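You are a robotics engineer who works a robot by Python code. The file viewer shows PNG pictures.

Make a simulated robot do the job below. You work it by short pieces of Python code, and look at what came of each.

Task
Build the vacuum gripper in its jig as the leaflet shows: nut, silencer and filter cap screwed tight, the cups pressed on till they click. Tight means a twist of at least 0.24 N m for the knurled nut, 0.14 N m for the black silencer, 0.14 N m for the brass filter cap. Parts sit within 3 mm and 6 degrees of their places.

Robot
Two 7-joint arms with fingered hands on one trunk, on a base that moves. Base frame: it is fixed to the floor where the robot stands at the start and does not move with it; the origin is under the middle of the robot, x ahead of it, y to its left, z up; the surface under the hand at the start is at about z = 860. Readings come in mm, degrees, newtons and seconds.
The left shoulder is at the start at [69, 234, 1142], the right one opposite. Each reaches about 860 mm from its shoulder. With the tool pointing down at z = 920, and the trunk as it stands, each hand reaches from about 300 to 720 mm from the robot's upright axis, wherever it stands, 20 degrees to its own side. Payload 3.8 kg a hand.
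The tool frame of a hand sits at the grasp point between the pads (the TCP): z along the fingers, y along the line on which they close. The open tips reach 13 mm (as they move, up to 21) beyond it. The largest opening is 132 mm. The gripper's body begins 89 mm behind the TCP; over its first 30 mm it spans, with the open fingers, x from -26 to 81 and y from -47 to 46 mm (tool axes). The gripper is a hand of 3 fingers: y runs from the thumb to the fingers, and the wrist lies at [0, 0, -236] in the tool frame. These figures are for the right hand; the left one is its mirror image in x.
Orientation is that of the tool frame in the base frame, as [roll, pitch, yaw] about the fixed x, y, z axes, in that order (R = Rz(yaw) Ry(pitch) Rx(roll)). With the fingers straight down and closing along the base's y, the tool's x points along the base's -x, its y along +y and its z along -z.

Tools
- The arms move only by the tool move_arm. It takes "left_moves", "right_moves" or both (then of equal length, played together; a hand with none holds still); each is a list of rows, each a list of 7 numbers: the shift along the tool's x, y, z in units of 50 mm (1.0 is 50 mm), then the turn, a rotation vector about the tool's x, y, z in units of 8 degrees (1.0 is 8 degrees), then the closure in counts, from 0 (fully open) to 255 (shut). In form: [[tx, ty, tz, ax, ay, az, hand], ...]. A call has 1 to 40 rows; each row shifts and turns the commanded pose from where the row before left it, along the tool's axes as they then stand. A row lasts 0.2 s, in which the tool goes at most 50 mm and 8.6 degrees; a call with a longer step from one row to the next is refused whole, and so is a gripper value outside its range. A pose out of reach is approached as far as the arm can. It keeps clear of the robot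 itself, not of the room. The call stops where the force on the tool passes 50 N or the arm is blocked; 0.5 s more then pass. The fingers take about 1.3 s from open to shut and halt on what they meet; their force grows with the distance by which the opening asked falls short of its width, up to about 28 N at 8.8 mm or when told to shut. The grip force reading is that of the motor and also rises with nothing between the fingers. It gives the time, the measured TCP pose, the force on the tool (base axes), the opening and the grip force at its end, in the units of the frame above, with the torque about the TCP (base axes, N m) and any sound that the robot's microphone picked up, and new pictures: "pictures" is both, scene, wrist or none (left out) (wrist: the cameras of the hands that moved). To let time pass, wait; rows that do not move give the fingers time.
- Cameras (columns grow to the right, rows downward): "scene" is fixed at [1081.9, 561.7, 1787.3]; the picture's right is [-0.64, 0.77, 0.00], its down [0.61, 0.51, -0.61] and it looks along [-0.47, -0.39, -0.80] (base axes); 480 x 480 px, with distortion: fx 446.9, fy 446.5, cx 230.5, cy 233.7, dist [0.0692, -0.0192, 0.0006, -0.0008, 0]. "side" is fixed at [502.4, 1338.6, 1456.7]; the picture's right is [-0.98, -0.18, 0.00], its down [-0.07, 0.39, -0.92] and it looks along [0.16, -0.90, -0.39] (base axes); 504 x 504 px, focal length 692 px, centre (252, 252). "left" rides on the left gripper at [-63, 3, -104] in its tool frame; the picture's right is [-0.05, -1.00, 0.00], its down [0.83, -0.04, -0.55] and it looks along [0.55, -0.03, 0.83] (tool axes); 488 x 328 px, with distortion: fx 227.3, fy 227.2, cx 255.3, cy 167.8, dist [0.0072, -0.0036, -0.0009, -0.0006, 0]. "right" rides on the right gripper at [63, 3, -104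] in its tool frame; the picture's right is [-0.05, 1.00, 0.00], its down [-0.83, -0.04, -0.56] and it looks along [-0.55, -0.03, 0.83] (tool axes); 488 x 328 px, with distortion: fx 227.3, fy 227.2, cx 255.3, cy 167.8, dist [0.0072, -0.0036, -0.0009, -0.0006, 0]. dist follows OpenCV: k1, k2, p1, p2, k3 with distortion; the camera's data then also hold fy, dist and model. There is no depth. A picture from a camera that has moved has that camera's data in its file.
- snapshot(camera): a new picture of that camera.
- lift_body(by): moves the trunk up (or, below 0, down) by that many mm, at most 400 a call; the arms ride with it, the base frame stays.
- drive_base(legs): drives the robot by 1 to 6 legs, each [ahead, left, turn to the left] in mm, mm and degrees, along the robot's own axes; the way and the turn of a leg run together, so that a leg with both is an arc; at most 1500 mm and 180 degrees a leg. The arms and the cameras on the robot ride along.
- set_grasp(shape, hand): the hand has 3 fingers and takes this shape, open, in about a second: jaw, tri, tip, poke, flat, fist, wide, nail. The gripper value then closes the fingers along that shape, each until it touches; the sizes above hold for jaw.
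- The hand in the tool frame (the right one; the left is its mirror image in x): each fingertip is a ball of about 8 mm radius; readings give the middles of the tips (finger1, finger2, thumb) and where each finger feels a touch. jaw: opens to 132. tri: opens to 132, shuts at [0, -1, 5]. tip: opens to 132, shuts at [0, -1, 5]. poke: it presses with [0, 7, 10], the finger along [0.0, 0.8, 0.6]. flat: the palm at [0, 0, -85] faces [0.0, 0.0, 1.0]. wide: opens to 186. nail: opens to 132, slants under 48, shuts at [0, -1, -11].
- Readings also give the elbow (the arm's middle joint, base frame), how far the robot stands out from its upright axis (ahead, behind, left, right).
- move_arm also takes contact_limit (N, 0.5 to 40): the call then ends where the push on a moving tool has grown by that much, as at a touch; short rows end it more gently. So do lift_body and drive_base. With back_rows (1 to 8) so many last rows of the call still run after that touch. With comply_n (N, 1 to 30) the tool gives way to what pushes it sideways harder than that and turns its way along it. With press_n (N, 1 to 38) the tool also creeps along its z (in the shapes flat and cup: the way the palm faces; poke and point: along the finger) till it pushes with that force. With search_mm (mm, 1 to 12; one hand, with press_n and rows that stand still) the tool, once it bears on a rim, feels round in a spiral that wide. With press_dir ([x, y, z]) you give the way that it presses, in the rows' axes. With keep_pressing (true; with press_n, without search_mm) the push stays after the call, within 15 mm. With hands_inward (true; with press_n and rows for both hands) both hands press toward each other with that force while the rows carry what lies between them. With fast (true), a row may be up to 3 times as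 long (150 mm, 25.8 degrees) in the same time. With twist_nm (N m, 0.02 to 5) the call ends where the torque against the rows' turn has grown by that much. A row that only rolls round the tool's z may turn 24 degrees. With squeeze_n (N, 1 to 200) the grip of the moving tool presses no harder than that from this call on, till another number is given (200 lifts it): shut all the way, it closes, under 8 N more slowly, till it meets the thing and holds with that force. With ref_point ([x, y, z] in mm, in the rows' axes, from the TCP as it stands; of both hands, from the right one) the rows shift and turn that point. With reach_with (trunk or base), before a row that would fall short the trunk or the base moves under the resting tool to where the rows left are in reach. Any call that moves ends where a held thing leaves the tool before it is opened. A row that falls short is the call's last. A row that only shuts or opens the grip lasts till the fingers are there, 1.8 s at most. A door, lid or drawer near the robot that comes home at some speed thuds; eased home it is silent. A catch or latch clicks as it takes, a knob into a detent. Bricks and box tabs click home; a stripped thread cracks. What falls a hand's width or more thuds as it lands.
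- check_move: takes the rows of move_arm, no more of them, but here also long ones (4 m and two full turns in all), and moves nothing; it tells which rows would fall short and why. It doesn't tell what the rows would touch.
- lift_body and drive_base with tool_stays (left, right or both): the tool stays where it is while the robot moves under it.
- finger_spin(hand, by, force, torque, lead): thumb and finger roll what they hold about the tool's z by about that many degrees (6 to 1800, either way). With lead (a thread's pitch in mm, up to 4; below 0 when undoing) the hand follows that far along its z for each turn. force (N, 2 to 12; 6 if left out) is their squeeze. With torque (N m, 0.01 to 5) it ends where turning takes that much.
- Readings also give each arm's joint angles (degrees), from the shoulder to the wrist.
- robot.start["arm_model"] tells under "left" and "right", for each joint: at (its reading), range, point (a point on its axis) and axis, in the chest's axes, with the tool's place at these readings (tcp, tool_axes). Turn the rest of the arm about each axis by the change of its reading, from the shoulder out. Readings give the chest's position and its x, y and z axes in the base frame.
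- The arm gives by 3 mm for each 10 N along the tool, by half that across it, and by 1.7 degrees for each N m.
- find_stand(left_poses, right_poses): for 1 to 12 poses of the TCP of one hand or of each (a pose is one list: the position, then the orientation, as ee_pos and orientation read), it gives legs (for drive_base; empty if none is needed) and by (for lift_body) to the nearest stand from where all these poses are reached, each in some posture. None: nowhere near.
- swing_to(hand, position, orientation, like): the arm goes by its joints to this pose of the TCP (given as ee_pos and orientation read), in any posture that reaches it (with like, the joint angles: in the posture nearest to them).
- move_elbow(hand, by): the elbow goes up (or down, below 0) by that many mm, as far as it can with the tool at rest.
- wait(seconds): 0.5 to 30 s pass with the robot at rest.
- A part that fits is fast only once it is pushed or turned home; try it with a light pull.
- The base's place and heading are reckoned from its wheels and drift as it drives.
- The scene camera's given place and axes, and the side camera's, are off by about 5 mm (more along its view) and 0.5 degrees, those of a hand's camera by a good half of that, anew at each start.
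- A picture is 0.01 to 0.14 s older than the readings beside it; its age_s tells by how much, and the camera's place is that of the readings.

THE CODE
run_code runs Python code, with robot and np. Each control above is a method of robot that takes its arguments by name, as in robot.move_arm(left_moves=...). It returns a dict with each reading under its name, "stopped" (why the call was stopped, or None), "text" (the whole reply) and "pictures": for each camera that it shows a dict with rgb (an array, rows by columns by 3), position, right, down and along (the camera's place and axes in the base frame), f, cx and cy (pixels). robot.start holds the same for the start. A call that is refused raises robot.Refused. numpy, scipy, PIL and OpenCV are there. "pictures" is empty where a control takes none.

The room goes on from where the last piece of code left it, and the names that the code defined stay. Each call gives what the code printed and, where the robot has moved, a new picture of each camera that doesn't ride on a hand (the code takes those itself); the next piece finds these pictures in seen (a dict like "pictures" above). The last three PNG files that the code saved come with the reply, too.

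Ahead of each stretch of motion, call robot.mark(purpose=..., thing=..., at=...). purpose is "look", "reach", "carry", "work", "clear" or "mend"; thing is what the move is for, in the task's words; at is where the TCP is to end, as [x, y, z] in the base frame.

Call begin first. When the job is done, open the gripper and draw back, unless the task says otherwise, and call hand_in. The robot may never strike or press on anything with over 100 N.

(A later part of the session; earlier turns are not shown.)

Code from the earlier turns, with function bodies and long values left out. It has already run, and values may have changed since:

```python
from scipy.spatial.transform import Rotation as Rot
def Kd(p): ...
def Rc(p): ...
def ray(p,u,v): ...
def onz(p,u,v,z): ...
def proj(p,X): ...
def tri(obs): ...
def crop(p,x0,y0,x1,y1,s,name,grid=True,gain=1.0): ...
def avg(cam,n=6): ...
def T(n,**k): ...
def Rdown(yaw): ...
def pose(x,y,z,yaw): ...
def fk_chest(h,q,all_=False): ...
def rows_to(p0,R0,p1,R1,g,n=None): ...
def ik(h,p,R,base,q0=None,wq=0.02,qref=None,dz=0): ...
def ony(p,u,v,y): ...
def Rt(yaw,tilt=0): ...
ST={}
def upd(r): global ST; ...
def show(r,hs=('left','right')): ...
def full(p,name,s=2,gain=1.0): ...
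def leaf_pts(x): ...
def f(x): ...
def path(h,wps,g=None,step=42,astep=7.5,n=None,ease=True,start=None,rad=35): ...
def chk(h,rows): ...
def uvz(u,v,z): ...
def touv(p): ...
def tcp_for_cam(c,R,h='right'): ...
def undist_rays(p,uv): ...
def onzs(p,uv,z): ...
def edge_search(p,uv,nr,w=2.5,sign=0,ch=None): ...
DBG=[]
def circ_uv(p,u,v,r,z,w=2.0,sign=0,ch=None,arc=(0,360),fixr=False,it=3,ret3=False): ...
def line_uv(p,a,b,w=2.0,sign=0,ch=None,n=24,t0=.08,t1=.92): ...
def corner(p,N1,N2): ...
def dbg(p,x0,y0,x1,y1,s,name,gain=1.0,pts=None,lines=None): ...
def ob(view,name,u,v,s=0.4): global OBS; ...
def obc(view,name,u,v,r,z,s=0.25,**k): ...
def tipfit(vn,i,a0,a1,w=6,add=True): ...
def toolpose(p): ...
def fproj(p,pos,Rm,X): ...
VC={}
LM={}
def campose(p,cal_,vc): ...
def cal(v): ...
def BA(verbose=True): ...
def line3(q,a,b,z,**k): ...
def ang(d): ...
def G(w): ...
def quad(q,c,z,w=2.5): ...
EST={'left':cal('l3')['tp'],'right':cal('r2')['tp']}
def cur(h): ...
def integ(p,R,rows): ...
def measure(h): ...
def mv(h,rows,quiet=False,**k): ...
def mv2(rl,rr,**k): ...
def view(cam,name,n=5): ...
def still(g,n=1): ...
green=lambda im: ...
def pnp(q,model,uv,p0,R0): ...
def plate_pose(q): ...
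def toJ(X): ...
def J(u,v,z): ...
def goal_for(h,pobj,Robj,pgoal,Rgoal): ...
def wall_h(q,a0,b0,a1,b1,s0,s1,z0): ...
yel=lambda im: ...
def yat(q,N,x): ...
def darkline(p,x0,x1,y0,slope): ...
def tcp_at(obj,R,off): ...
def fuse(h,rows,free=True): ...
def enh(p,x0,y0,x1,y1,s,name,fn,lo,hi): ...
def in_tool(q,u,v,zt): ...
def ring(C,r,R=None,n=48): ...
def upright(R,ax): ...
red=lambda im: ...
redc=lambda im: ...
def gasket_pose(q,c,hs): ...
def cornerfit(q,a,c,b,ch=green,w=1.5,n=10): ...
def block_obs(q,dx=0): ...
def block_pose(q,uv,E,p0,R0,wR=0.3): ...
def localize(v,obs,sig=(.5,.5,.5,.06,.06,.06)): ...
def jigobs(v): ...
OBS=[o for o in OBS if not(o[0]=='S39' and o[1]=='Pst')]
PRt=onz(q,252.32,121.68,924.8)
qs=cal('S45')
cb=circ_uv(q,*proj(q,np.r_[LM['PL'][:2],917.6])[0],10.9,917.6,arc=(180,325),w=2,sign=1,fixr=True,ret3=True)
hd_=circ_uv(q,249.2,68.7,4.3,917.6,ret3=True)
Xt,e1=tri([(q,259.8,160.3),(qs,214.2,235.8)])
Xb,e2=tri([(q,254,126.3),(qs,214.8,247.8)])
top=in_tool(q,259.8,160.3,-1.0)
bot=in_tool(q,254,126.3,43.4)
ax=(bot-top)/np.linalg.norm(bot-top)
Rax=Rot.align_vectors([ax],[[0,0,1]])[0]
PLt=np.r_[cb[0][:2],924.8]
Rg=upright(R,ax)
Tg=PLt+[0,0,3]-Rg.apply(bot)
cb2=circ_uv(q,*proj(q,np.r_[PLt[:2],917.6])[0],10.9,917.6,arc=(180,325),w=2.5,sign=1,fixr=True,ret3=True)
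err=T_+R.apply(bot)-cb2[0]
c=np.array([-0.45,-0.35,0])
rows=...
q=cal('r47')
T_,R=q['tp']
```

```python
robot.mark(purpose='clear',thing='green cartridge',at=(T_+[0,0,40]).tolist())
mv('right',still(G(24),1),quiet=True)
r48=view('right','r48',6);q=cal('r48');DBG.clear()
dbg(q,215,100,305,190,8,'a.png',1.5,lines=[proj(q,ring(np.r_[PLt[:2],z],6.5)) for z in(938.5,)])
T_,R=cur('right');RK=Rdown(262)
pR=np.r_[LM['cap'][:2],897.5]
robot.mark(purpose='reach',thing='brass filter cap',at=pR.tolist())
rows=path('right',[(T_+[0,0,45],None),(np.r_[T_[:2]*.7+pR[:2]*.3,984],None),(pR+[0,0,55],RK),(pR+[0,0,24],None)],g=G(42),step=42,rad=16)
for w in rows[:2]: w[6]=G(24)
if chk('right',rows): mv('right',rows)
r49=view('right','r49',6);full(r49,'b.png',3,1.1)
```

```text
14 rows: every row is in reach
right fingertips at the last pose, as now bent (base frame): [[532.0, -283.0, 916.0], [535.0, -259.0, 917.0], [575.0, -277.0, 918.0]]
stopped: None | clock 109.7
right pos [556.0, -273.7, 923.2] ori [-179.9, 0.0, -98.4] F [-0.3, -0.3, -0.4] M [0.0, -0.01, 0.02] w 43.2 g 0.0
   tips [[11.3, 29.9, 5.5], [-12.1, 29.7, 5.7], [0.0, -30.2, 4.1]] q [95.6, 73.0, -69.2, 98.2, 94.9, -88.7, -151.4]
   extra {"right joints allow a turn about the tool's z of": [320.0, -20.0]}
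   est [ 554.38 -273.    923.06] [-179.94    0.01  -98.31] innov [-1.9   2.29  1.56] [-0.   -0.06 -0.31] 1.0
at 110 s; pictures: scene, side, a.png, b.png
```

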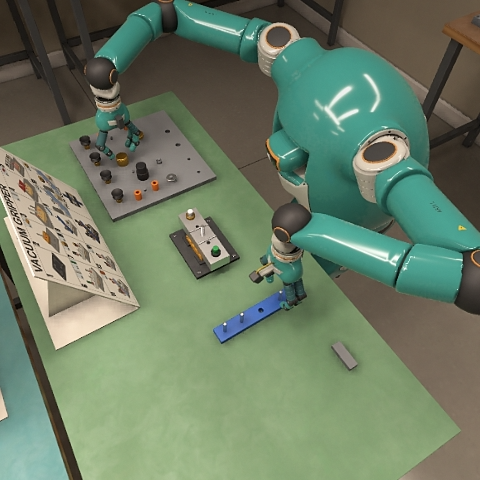

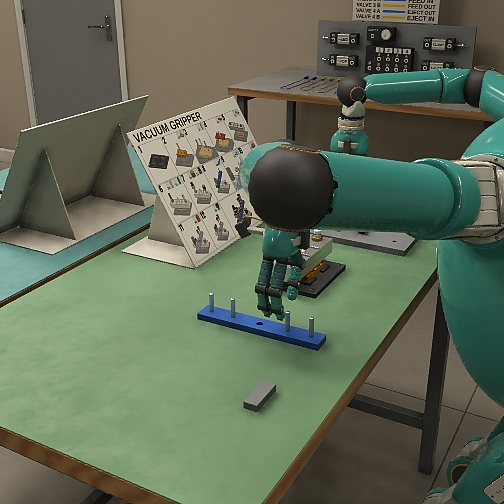

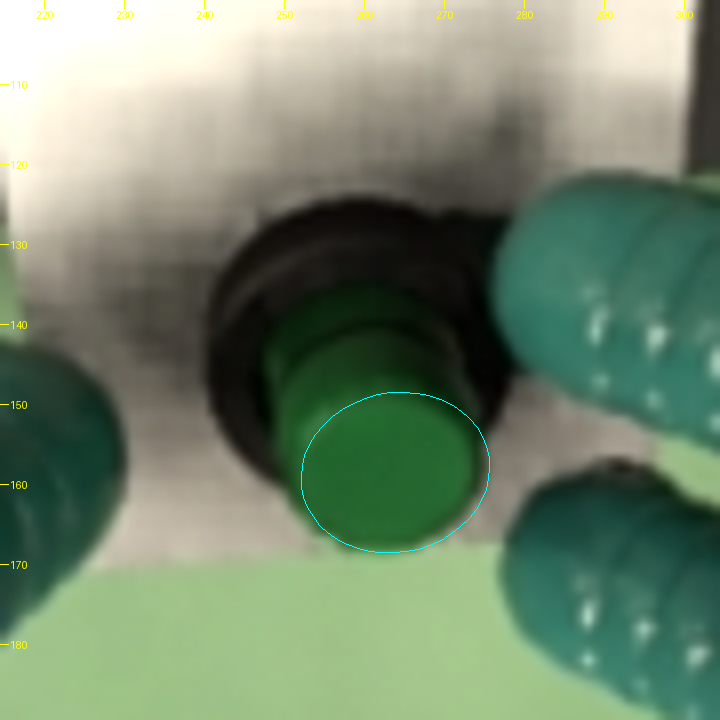

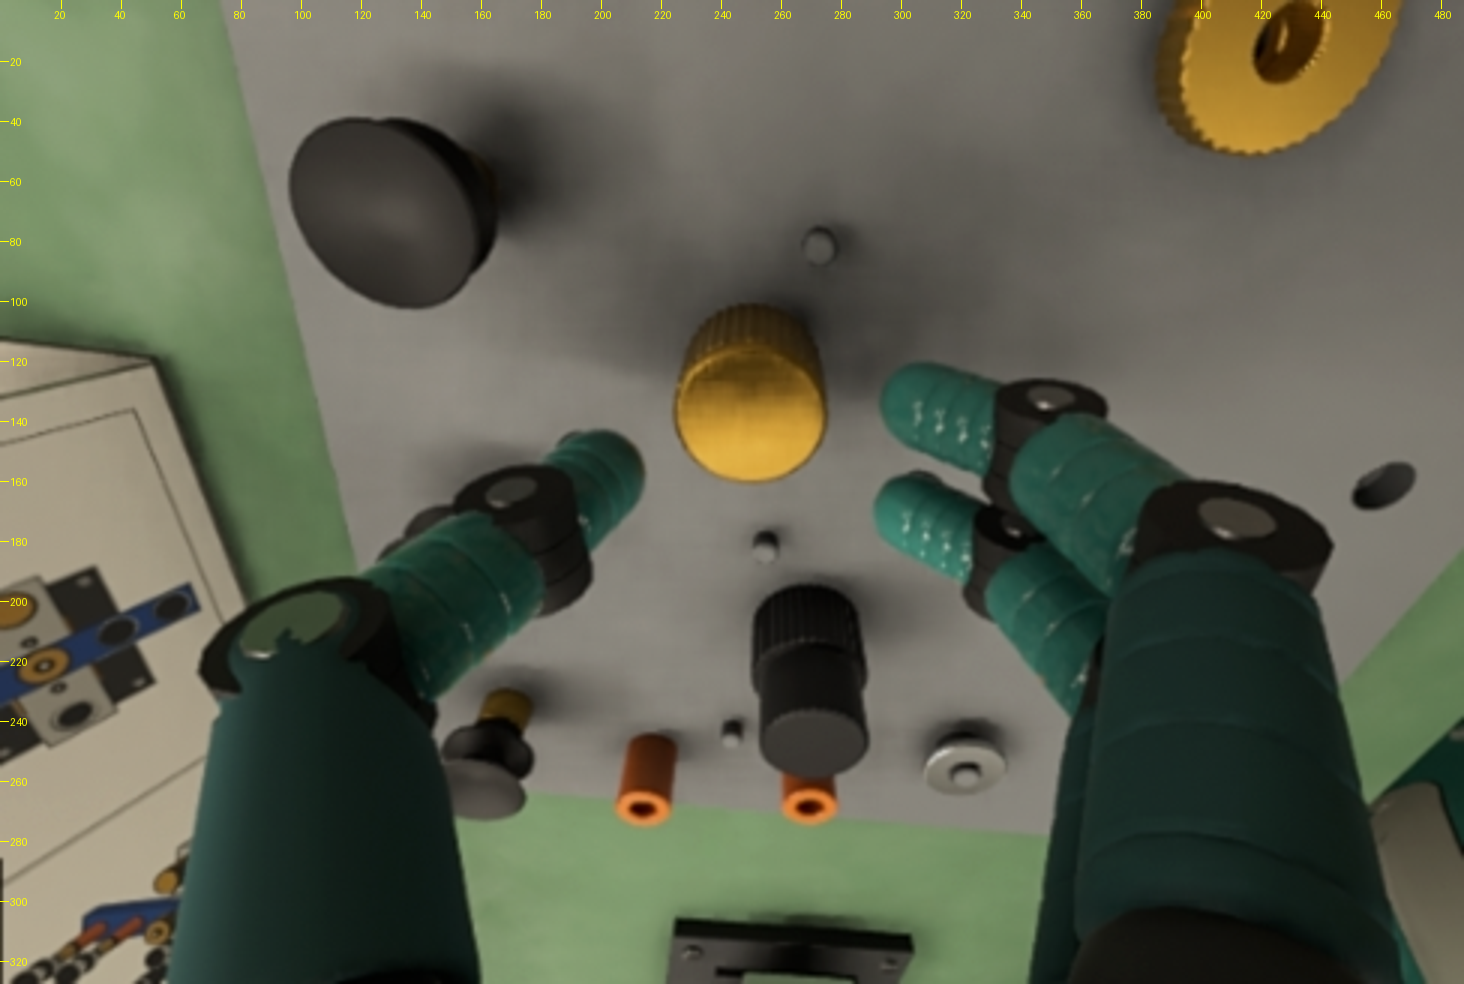

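```python
DBG.clear()
obc('r49','cap',249.8,138.3,14.8,902,w=1.5);obc('r49','sil',270.3,247.3,13,920,w=1.5);obc('r49','sp1',269,268.3,4.3,899.4,w=1.2,s=.3);obc('r49','sp2',213.7,268.7,4.3,899.4,w=1.2,s=.3)
obc('r49','cup3',127.5,72.5,14,909.5,w=3);obc('r49','nut',428.7,14,4.9,891.3,w=2,s=.5)
BA(False);q=cal('r49');EST['right']=q['tp'];print(VC['r49'])
for n in['cap','sil','sp1','sp2','cup3','nut']: print(n,LM[n])
cb=circ_uv(q,*proj(q,np.r_[LM['cap'][:2],876.3])[0],15.2,876.3,arc=(190,335),w=3,sign=1,ret3=True);print(cb)
dbg(q,90,0,470,290,3,'a.png',1.2)
```

```text
r49 cap [249.65 139.08] d [-0.15  0.78] r 14.70 e 0.10
r49 sil [270.77 247.9 ] d [0.47 0.6 ] r 13.51 e 0.17
r49 sp1 [269.44 268.67] d [0.44 0.37] r 4.14 e 0.11
r49 sp2 [213.77 269.31] d [0.07 0.61] r 4.11 e 0.08
r49 cup3 [127.7   73.11] d [0.2  0.61] r 14.41 e 0.17
r49 nut [428.71  13.85] d [ 0.01 -0.15] r 5.39 e 0.15
cost 184.7 dof 393
left [-2.5   1.07 -6.9   0.31 -0.23  0.04] +- [0.28 0.28 0.35 0.07 0.07 0.05]
right [ 1.59  0.92 -1.17 -0.04 -0.   -0.49] +- [0.25 0.25 0.35 0.05 0.06 0.04]
[-0.18 -0.07 -0.04 -0.01  0.01  0.02]
cap [ 556.21 -275.27  901.71]
sil [ 556.72 -192.11  919.99]
sp1 [ 565.5  -133.44  899.15]
sp2 [ 619.07 -142.54  899.15]
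cup3 [ 607.52 -325.38  908.47]
nut [ 455.23 -321.25  890.77]
(array([ 556.09, -275.1 ,  876.3 ]), np.float64(16.243141618585465), np.float64(0.09303536010916734))
at 110 s; pictures: a.png
```

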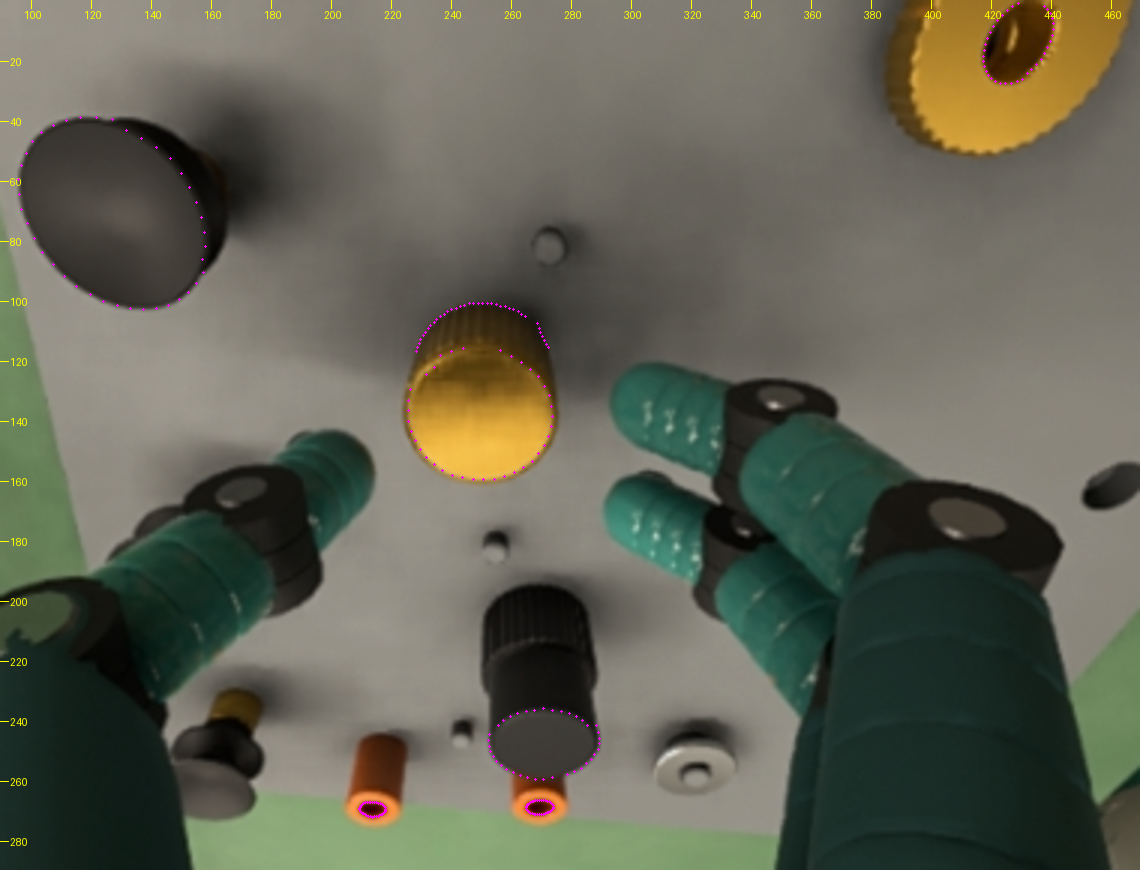

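```python
pR=np.r_[LM['cap'][:2],897.3]
mv('right',path('right',[(pR,RK)],step=12),quiet=True)
r50=view('right','r50',6);q=cal('r50');T_,R=q['tp'];DBG.clear()
c=circ_uv(q,*proj(q,LM['cap'])[0],14.7,LM['cap'][2],w=3,ret3=True);off=R.inv().apply(c[0]-T_);print(c,off,T_)
dbg(q,190,100,320,210,7,'a.png',1.2)
```

```text
(array([ 556.05, -275.36,  901.71]), np.float64(15.420818956687482), np.float64(0.217378763538692)) [ 0.08 -0.53 -5.38] [ 555.54 -275.21  896.33]
at 111 s; pictures: scene, side, a.png
```

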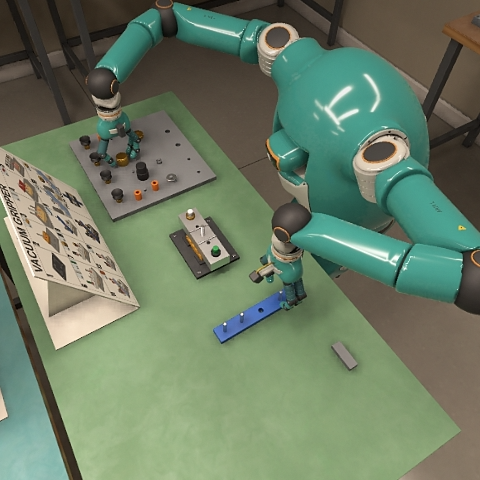

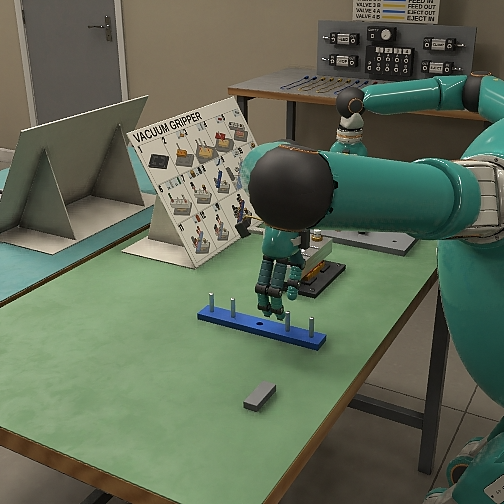

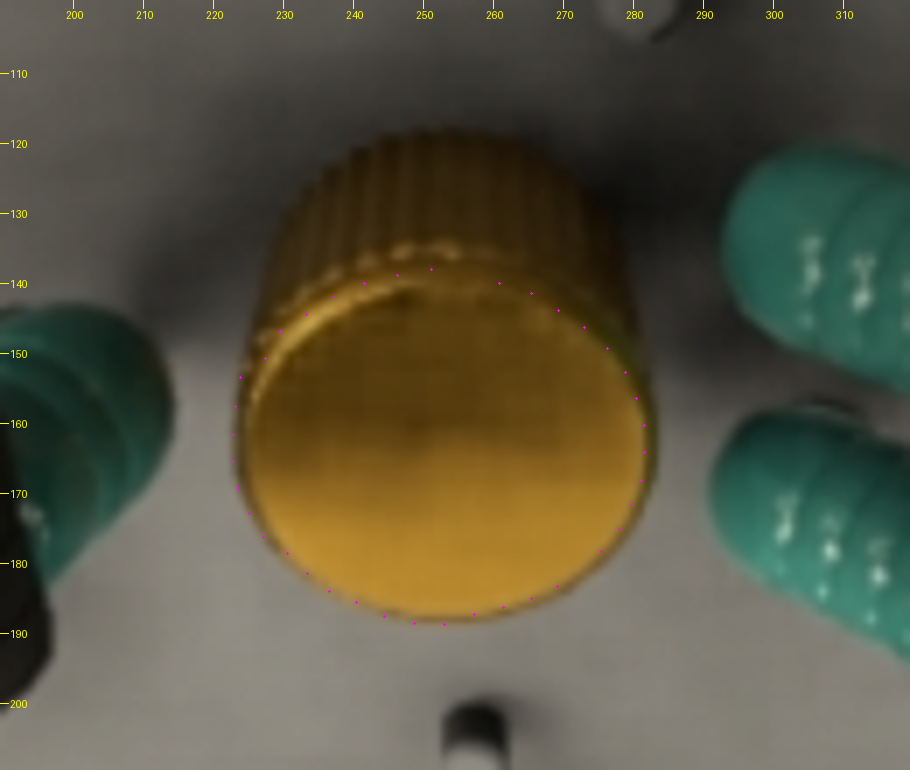

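```python
robot.mark(purpose='carry',thing='brass filter cap',at=[599.8,33.2,945])
mv('right',still(255,2),squeeze_n=15)
r51=view('right','r51',6)
assert sum(t is not None for t in ST.get('right_touch',[]))>=3
T_,R=cur('right');RS=Rdown(308)
pH=np.r_[PRt[:2],968]
rows=path('right',[(T_+[0,0,18],None)],n=2,ease=False)
rows+=path('right',[(T_+[0,0,62],None),(pH+[0,0,20],RS),(pH,None)],step=40,rad=16,start=(T_+[0,0,18],R))
if chk('right',rows): mv('right',rows)
r52=view('right','r52',8);full(r52,'a.png',3,1.1);crop(r51,190,100,320,210,7,'b.png',gain=1.2);S52=view('scene','S52',10);crop(S52,165,180,225,240,16,'c.png')
```

```text
stopped: None | clock 112.3
right pos [556.2, -276.2, 896.2] ori [-180.0, 0.0, -97.8] F [0.2, -0.7, -1.0] M [0.0, 0.01, -0.02] w 25.7 g 9.2
   tips [[11.7, 19.4, 4.7], [-11.6, 19.9, 5.4], [0.5, -22.0, 4.1]] q [93.0, 71.9, -69.9, 97.5, 92.7, -86.1, -152.2]
   extra {'left_mean force': [0.0, -0.18, -0.12], 'right_mean force': [-0.04, -0.07, 0.26], 'right_touch': [[7.3, 13.8, 4.8], [-9.2, 14.0, 4.9], [1.0, -14.5, 3.8]], "right joints allow a turn about the tool's z of": [320.0, -20.0]}
   est [ 555.38 -275.24  896.16] [179.98  -0.04 -97.86] innov [-0.45 -0.07 -0.48] [-0.08 -0.04  0.09] 0.35
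13 rows: every row is in reach
right fingertips at the last pose, as now bent (base frame): [[593.0, 11.0, 963.0], [577.0, 29.0, 963.0], [618.0, 46.0, 964.0]]
stopped: None | clock 115.4
right pos [599.4, 30.7, 967.6] ori [-179.5, 0.1, -52.0] F [-0.1, -0.1, -0.6] M [0.01, -0.03, -0.01] w 24.2 g 15.5
   tips [[11.8, 18.4, 5.3], [-11.5, 18.7, 4.5], [-0.7, -20.5, 4.3]] q [112.3, 36.5, -69.1, 101.1, 97.2, -94.3, -155.3]
   extra {'right_touch': [[7.3, 13.9, 5.4], [-8.3, 14.6, 5.3], [1.5, -15.0, 3.8]], "right joints allow a turn about the tool's z of": [360.0, -10.0]}
   est [598.68  31.22 967.63] [-179.62    0.03  -51.98] innov [-1.16 -2.26 -0.37] [ 0.26 -0.28  0.02] 1.0
at 115 s; pictures: scene, side, a.png, b.png, c.png
```

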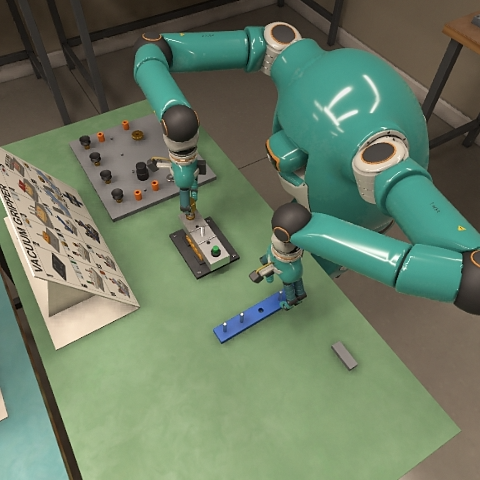

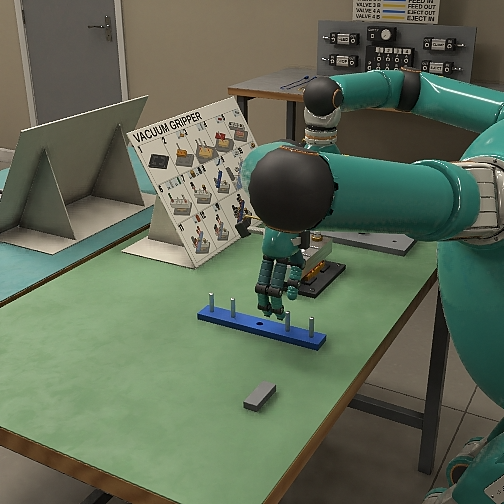

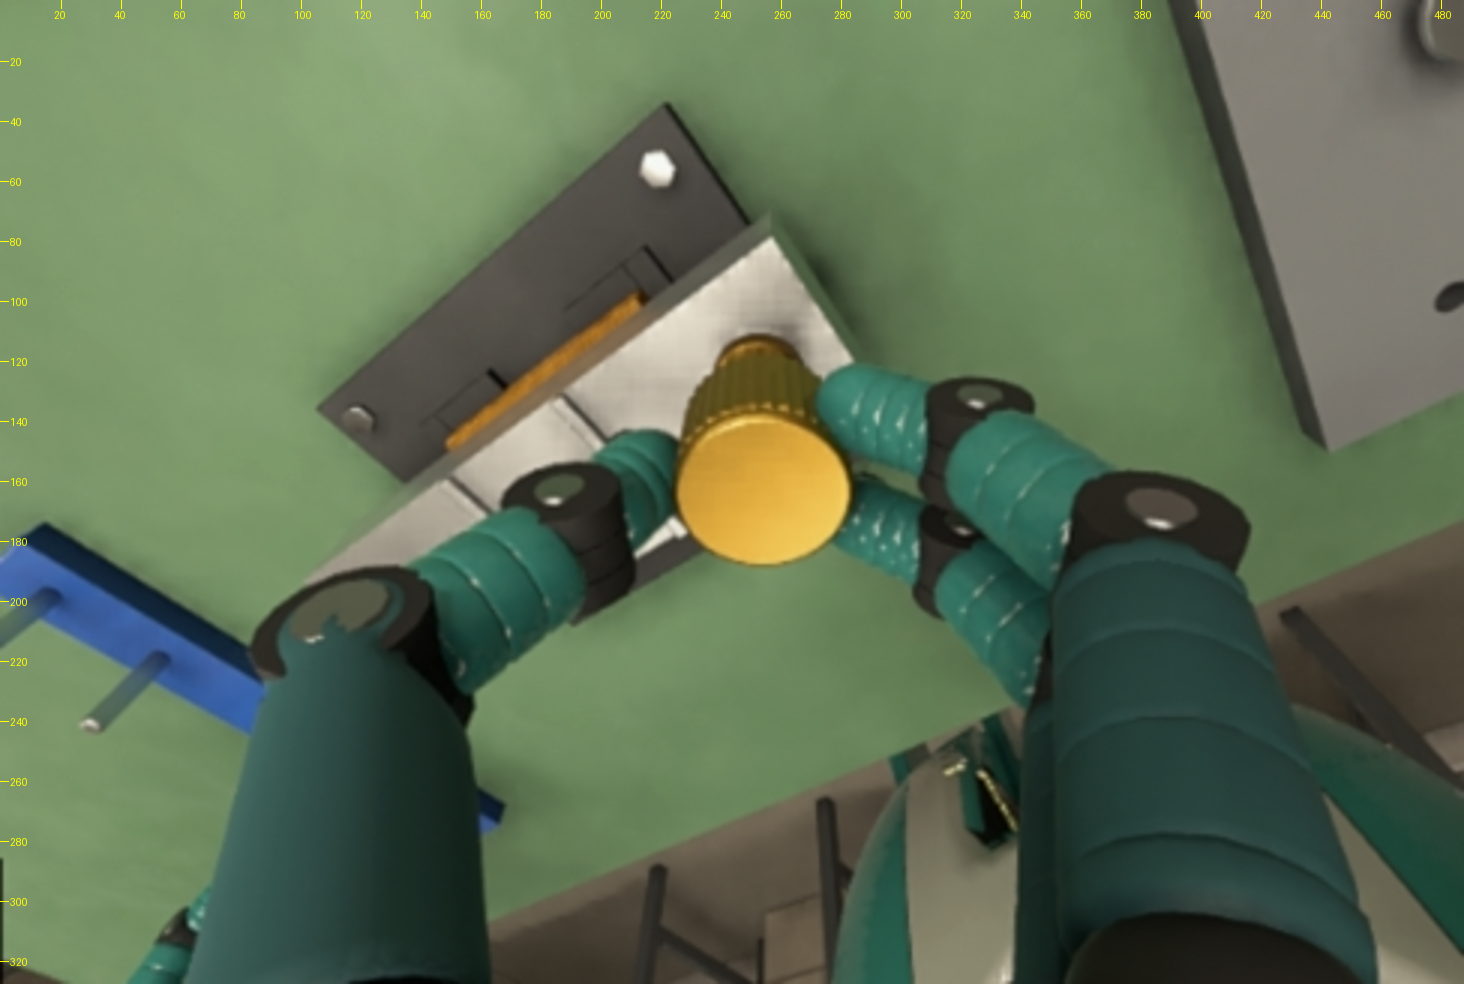

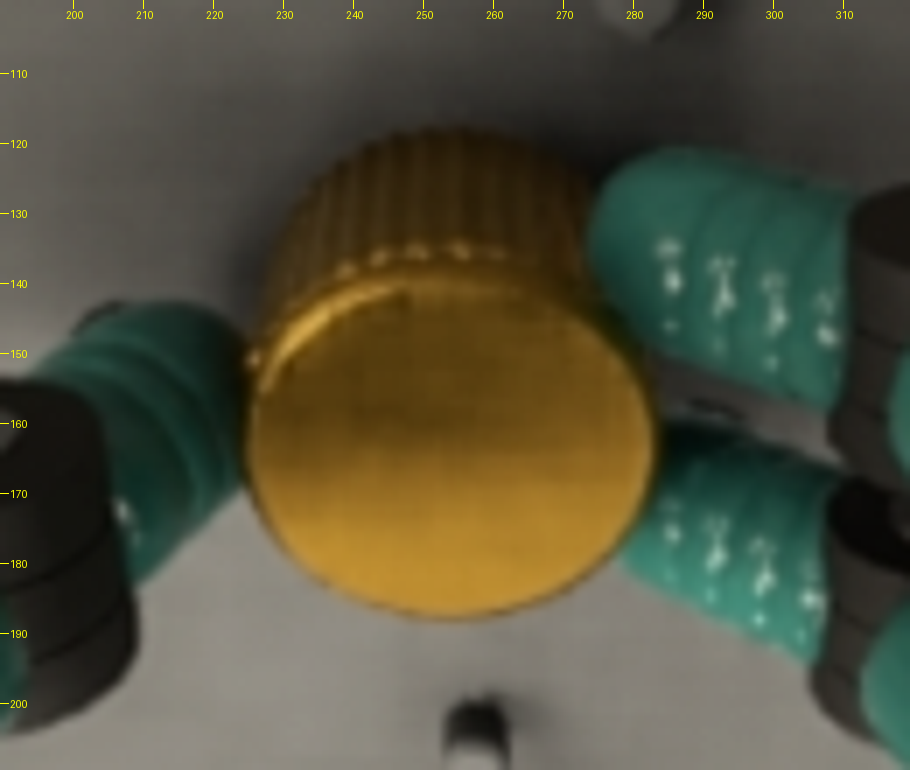

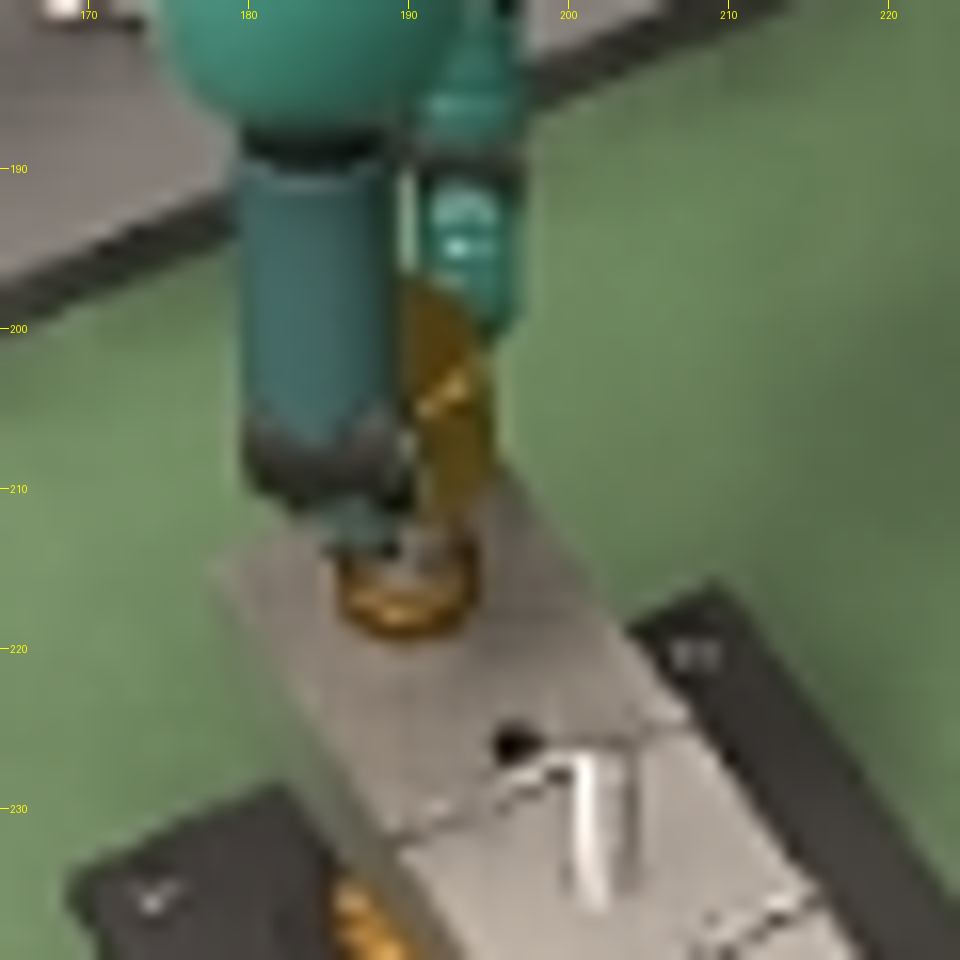

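```python
DBG.clear();q=cal('r52')
N1=line_uv(q,(255,79.3),(192,127.5),sign=-1,w=2);N2=line_uv(q,(257.5,79.5),(283,118),w=2)
ob('r52','bA',*corner(q,N1,N2),.3);ob('r52','jC',*cornerfit(q,(215,40),(105,135.7),(132,159.5),w=2),.3);ob('r52','jD',221.3,35,.5)
print([o for o in OBS if o[0]=='r52'])
BA(False);q=cal('r52');EST['right']=q['tp'];T_,R=q['tp'];print(VC['r52'],LM['PR'])
cb=circ_uv(q,*proj(q,np.r_[LM['PR'][:2],917.6])[0],10.9,917.6,arc=(260,380),w=2,sign=1,fixr=True,ret3=True);print(cb)
def toolcam(q):
    T_,R=q['tp'];F=Rot.from_euler('x',180,degrees=True);M=F*R.inv();t=dict(q)
    t['position']=M.apply(q['position']-T_)
    for k in('right','down','along'): t[k]=M.apply(q[k])
    return t   # frame: x=tool x, y=-tool y, z=-tool z
def circ_tool(q,u,v,r,zt,**k):
    c=circ_uv(toolcam(q),u,v,r,-zt,ret3=True,**k);return np.array([c[0][0],-c[0][1],zt]),c[1],c[2]
for v in('r50','r51','r52'):
    qq=cal(v);ct=circ_tool(qq,253.6,163.5,15.2,-5.4,arc=(100,260),w=1.5);cbm=circ_tool(qq,*proj(toolcam(qq),[0,0,-20])[0],16.2,20,arc=(-25,65),w=2,sign=1,fixr=True);print(v,ct,cbm)
dbg(q,200,70,310,200,8,'a.png',1.2)
```

```text
[('r52', 'bA', 256.61091405190444, 78.41704893693075, 0.3), ('r52', 'jC', 104.53236829819022, 135.79252472164077, 0.3), ('r52', 'jD', 221.3, 35.0, 0.5)]
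cost 187.9 dof 399
left [-2.49  1.06 -6.9   0.31 -0.23  0.05] +- [0.27 0.28 0.35 0.07 0.07 0.05]
right [ 1.65  0.91 -1.2  -0.03  0.   -0.49] +- [0.25 0.24 0.35 0.05 0.06 0.04]
[ 0.55  0.04  0.02  0.   -0.02  0.01] [599.81  33.14 925.33]
(array([599.66,  32.95, 917.6 ]), np.float64(10.900259043282883), np.float64(0.1077036874709336))
r50 (array([ 0.38, -0.57, -5.4 ]), np.float64(15.553046072862397), np.float64(0.09497424563449584)) (array([ 0.03, -0.04, 20.  ]), np.float64(16.200067752157057), np.float64(0.09792780902938734))
r51 (array([ 0.74, -0.13, -5.4 ]), np.float64(15.683498640362528), np.float64(0.1334405597954977)) (array([ 0.09,  0.23, 20.  ]), np.float64(16.200084682698385), np.float64(0.09785481157723455))
r52 (array([ 0.07,  0.3 , -5.4 ]), np.float64(15.090083636065554), np.float64(0.12802549137046448)) (array([ 0.01,  0.38, 20.  ]), np.float64(16.200012890982517), np.float64(0.15175702655873816))
at 115 s; pictures: a.png
```

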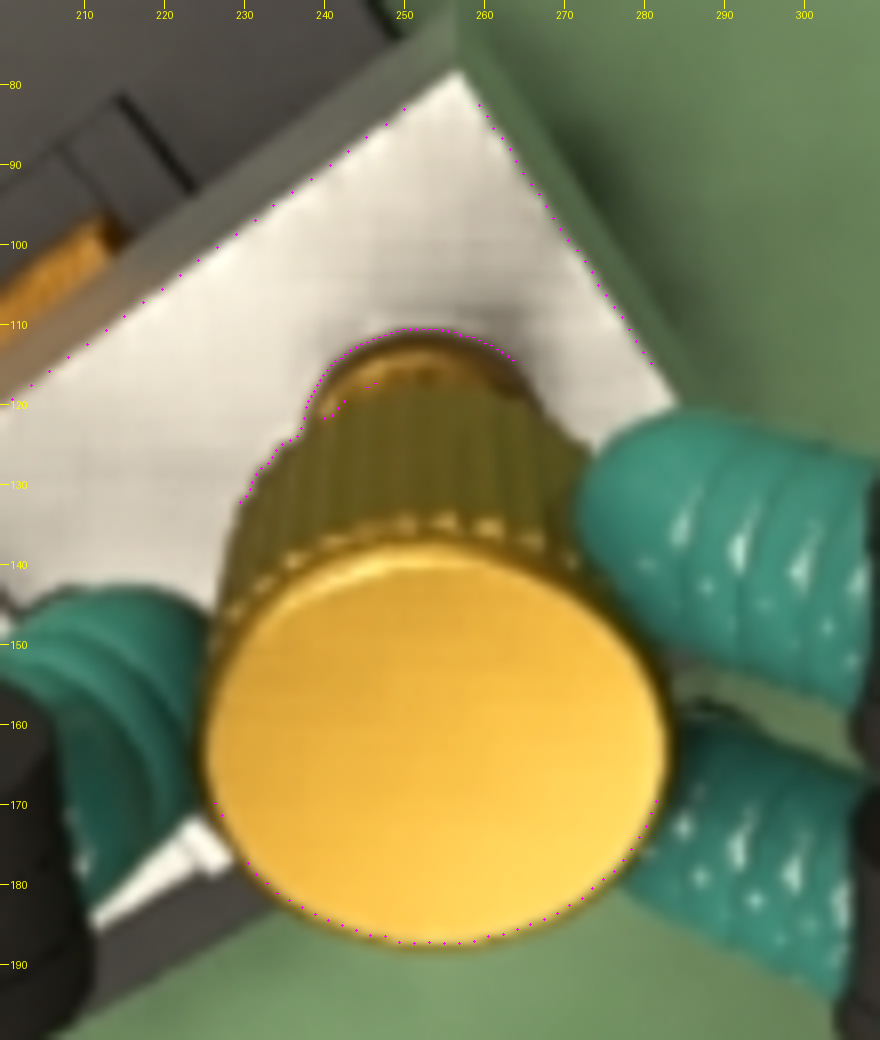

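```python
PRt=np.array([599.75,33.05,924.8]);cbot=np.array([0,0.35,20.])
Tg=PRt+[0,0,3]-RS.apply(cbot)
mv('right',path('right',[(Tg+[0,0,14],RS),(Tg,None)],n=4,ease=False,rad=1),quiet=True)
def cornerA(v,w=2.5):
    q=cal(v);P_=lambda X:proj(q,X)[0];A,B,C=LM['bA'],LM['bB'],LM['bC']
    return corner(q,line_uv(q,P_(A),P_(A*.6+C*.4),w=w),line_uv(q,P_(A),P_(A*.45+B*.55),w=w))
r53=view('right','r53',8);DBG.clear();q=cal('r53')
q=localize('r53',[('bA',cornerA('r53'),.3),('jC',cornerfit(q,proj(q,LM['jD']*.9+LM['jC']*.1)[0],proj(q,LM['jC'])[0],proj(q,LM['jC']*.8+LM['jB']*.2)[0],w=2.5),.3)])
T_,R=q['tp'];err=T_+R.apply(cbot)-PRt;print(err,R.as_euler('xyz',degrees=True),ST['right_ft_force']);dbg(q,80,20,320,200,5,'a.png',1.2)
```

```text
r53 shift [ 0.04  0.88 -0.27 -0.    0.01  0.02] res [[-0.2, 0.0], [0.2, 0.0]]
[0.23 1.5  2.92] [179.95   0.   -51.99] [0.3, 0.0, -1.3]
at 117 s; pictures: scene, side, a.png
```

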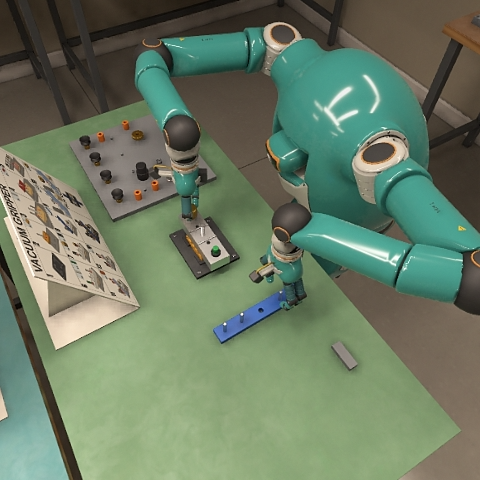

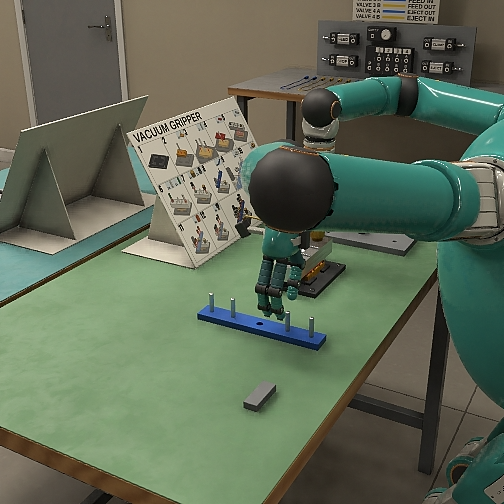

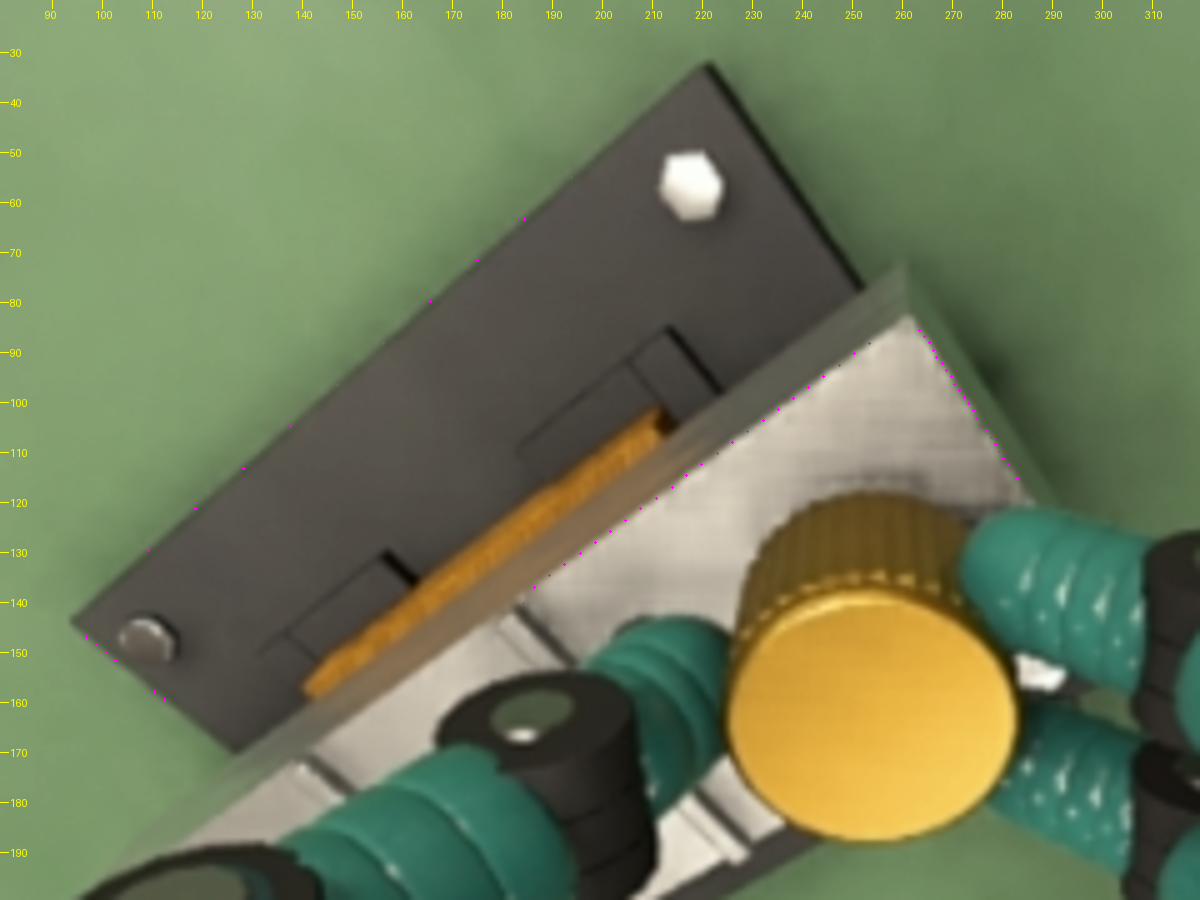

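```python
T_,R=cur('right');c=np.r_[-err[:2]*0.9,0]
robot.mark(purpose='work',thing='brass filter cap',at=[599.8,33.1,938])
rows=path('right',[(T_+c+[0,0,-0.5],None)],n=1)+path('right',[(T_+c+[0,0,-10],None)],step=2,ease=False,start=(T_+c+[0,0,-.5],R))
mv('right',rows,contact_limit=3)
def loc_cap(v):
    view('right',v,6);DBG.clear();q=cal(v)
    return localize(v,[('bA',cornerA(v),.3),('jC',cornerfit(q,proj(q,LM['jD']*.9+LM['jC']*.1)[0],proj(q,LM['jC'])[0],proj(q,LM['jC']*.8+LM['jB']*.2)[0],w=2.5),.3)])
q=loc_cap('r54');T_,R=q['tp'];print(T_+R.apply(cbot)-PRt);dbg(q,180,60,320,200,7,'a.png',1.2)
```

```text
stopped: stopped in row 4 (right hand): the force on the tool changed by as much as was asked; the commanded pose now lies on the row's line, as far along as the tool got | clock 118.0
right pos [601.3, 33.2, 948.0] ori [180.0, 0.0, -52.0] F [-0.1, -0.1, 0.0] M [-0.02, -0.01, -0.01] w 24.2 g 14.9
   tips [[11.8, 18.4, 5.3], [-11.5, 18.7, 4.5], [-0.7, -20.5, 4.3]] q [110.5, 35.4, -70.4, 101.1, 95.1, -93.3, -155.0]
   extra {'right_touch': [[7.6, 13.0, 5.4], [-9.2, 12.1, 5.2], [1.4, -15.5, 3.6]], "right joints allow a turn about the tool's z of": [330.0, -10.0], 'stopped in row 4 (right hand)': "the force on the tool changed by as much as was asked; the commanded pose now lies on the row's line, as far along as the tool got"}
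   est [600.27  33.96 947.58] [179.9   -0.03 -51.98] innov [0.21 0.53 9.86] [-0.06  0.02  0.  ] 1.0
r54 shift [-0.23 -0.19 -1.04 -0.01  0.02  0.02] res [[-0.1, -0.1], [0.3, 0.0]]
[-0.01  0.47  1.74]
at 118 s; pictures: scene, side, a.png
```

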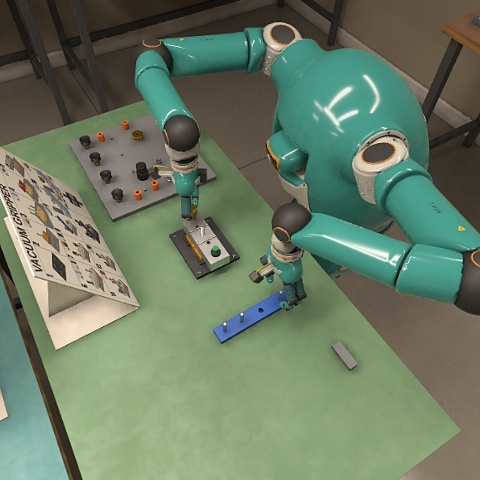

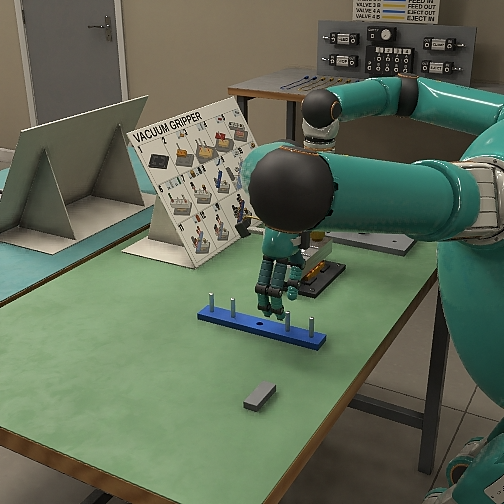

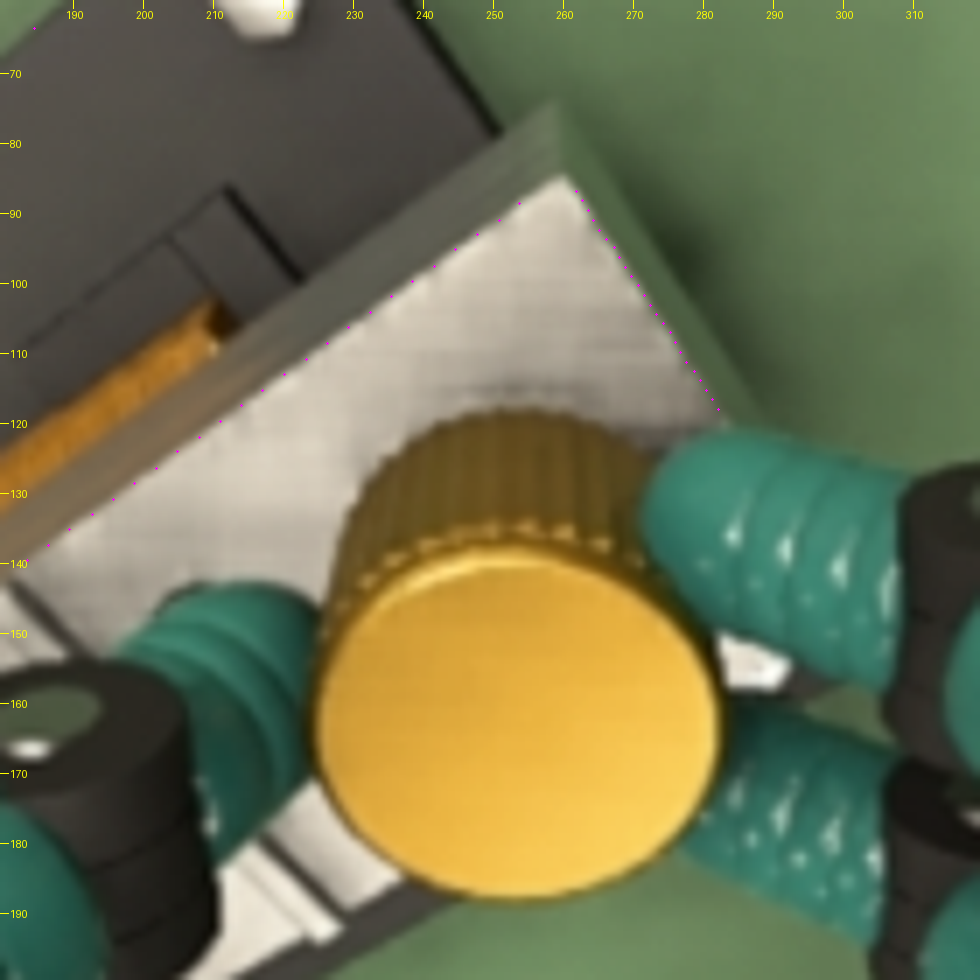

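```python
def roll(deg,per,g=255,lead=0):
    n=int(np.ceil(abs(deg)/per));return [[0,0,lead*deg/n/360/50,0,0,deg/n/8,float(g)] for i in range(n)]
T_,R=cur('right')
rows=path('right',[(T_+[0,-0.4,-1.0],None)],n=1)+roll(120,15)
r=mv('right',rows,press_n=4,twist_nm=0.12);print(r['text'][-400:])
r55=view('right','r55',6);full(r55,'a.png',2)
```

```text
stopped: None | clock 120.3
right pos [600.9, 31.3, 942.4] ori [180.0, -0.2, -172.1] F [-2.4, -1.9, 1.4] M [-0.01, 0.04, 0.01] w 24.1 g 15.1
   tips [[11.8, 18.4, 5.3], [-11.5, 18.7, 4.5], [-0.7, -20.5, 4.3]] q [110.4, 35.5, -71.0, 101.2, 95.1, -92.7, -35.1]
   extra {'right_touch': [[8.1, 14.0, 5.0], [-8.6, 13.1, 5.7], [0.9, -14.9, 4.4]], "right joints allow a turn about the tool's z of": [210.0, -130.0]}
   est [600.58  32.45 942.75] [ 179.98   -0.18 -172.05] innov [ 0.54 -0.93 -2.79] [ 0.09  0.1  -0.09] 1.0
.5, -71.0, 101.2, 95.1, -92.7, -35.1]
right_elbow: [438.3, -220.4, 1164.1]
right joints allow a turn about the tool's z of: [210.0, -130.0]
trunk travel left (down, up): [-424.0, 58.0]
robot x, y, heading: [211.3, 198.4, -27.1]
stands out: [473.0, 280.0, 613.0, 328.0]
chest position: [234.3, 188.6, 1126.0]
chest axes: [[0.8372, -0.4231, -0.3466], [0.4511, 0.8925, 0.0003], [0.3092, -0.1566, 0.938]]
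at 120 s; pictures: scene, side, a.png
```

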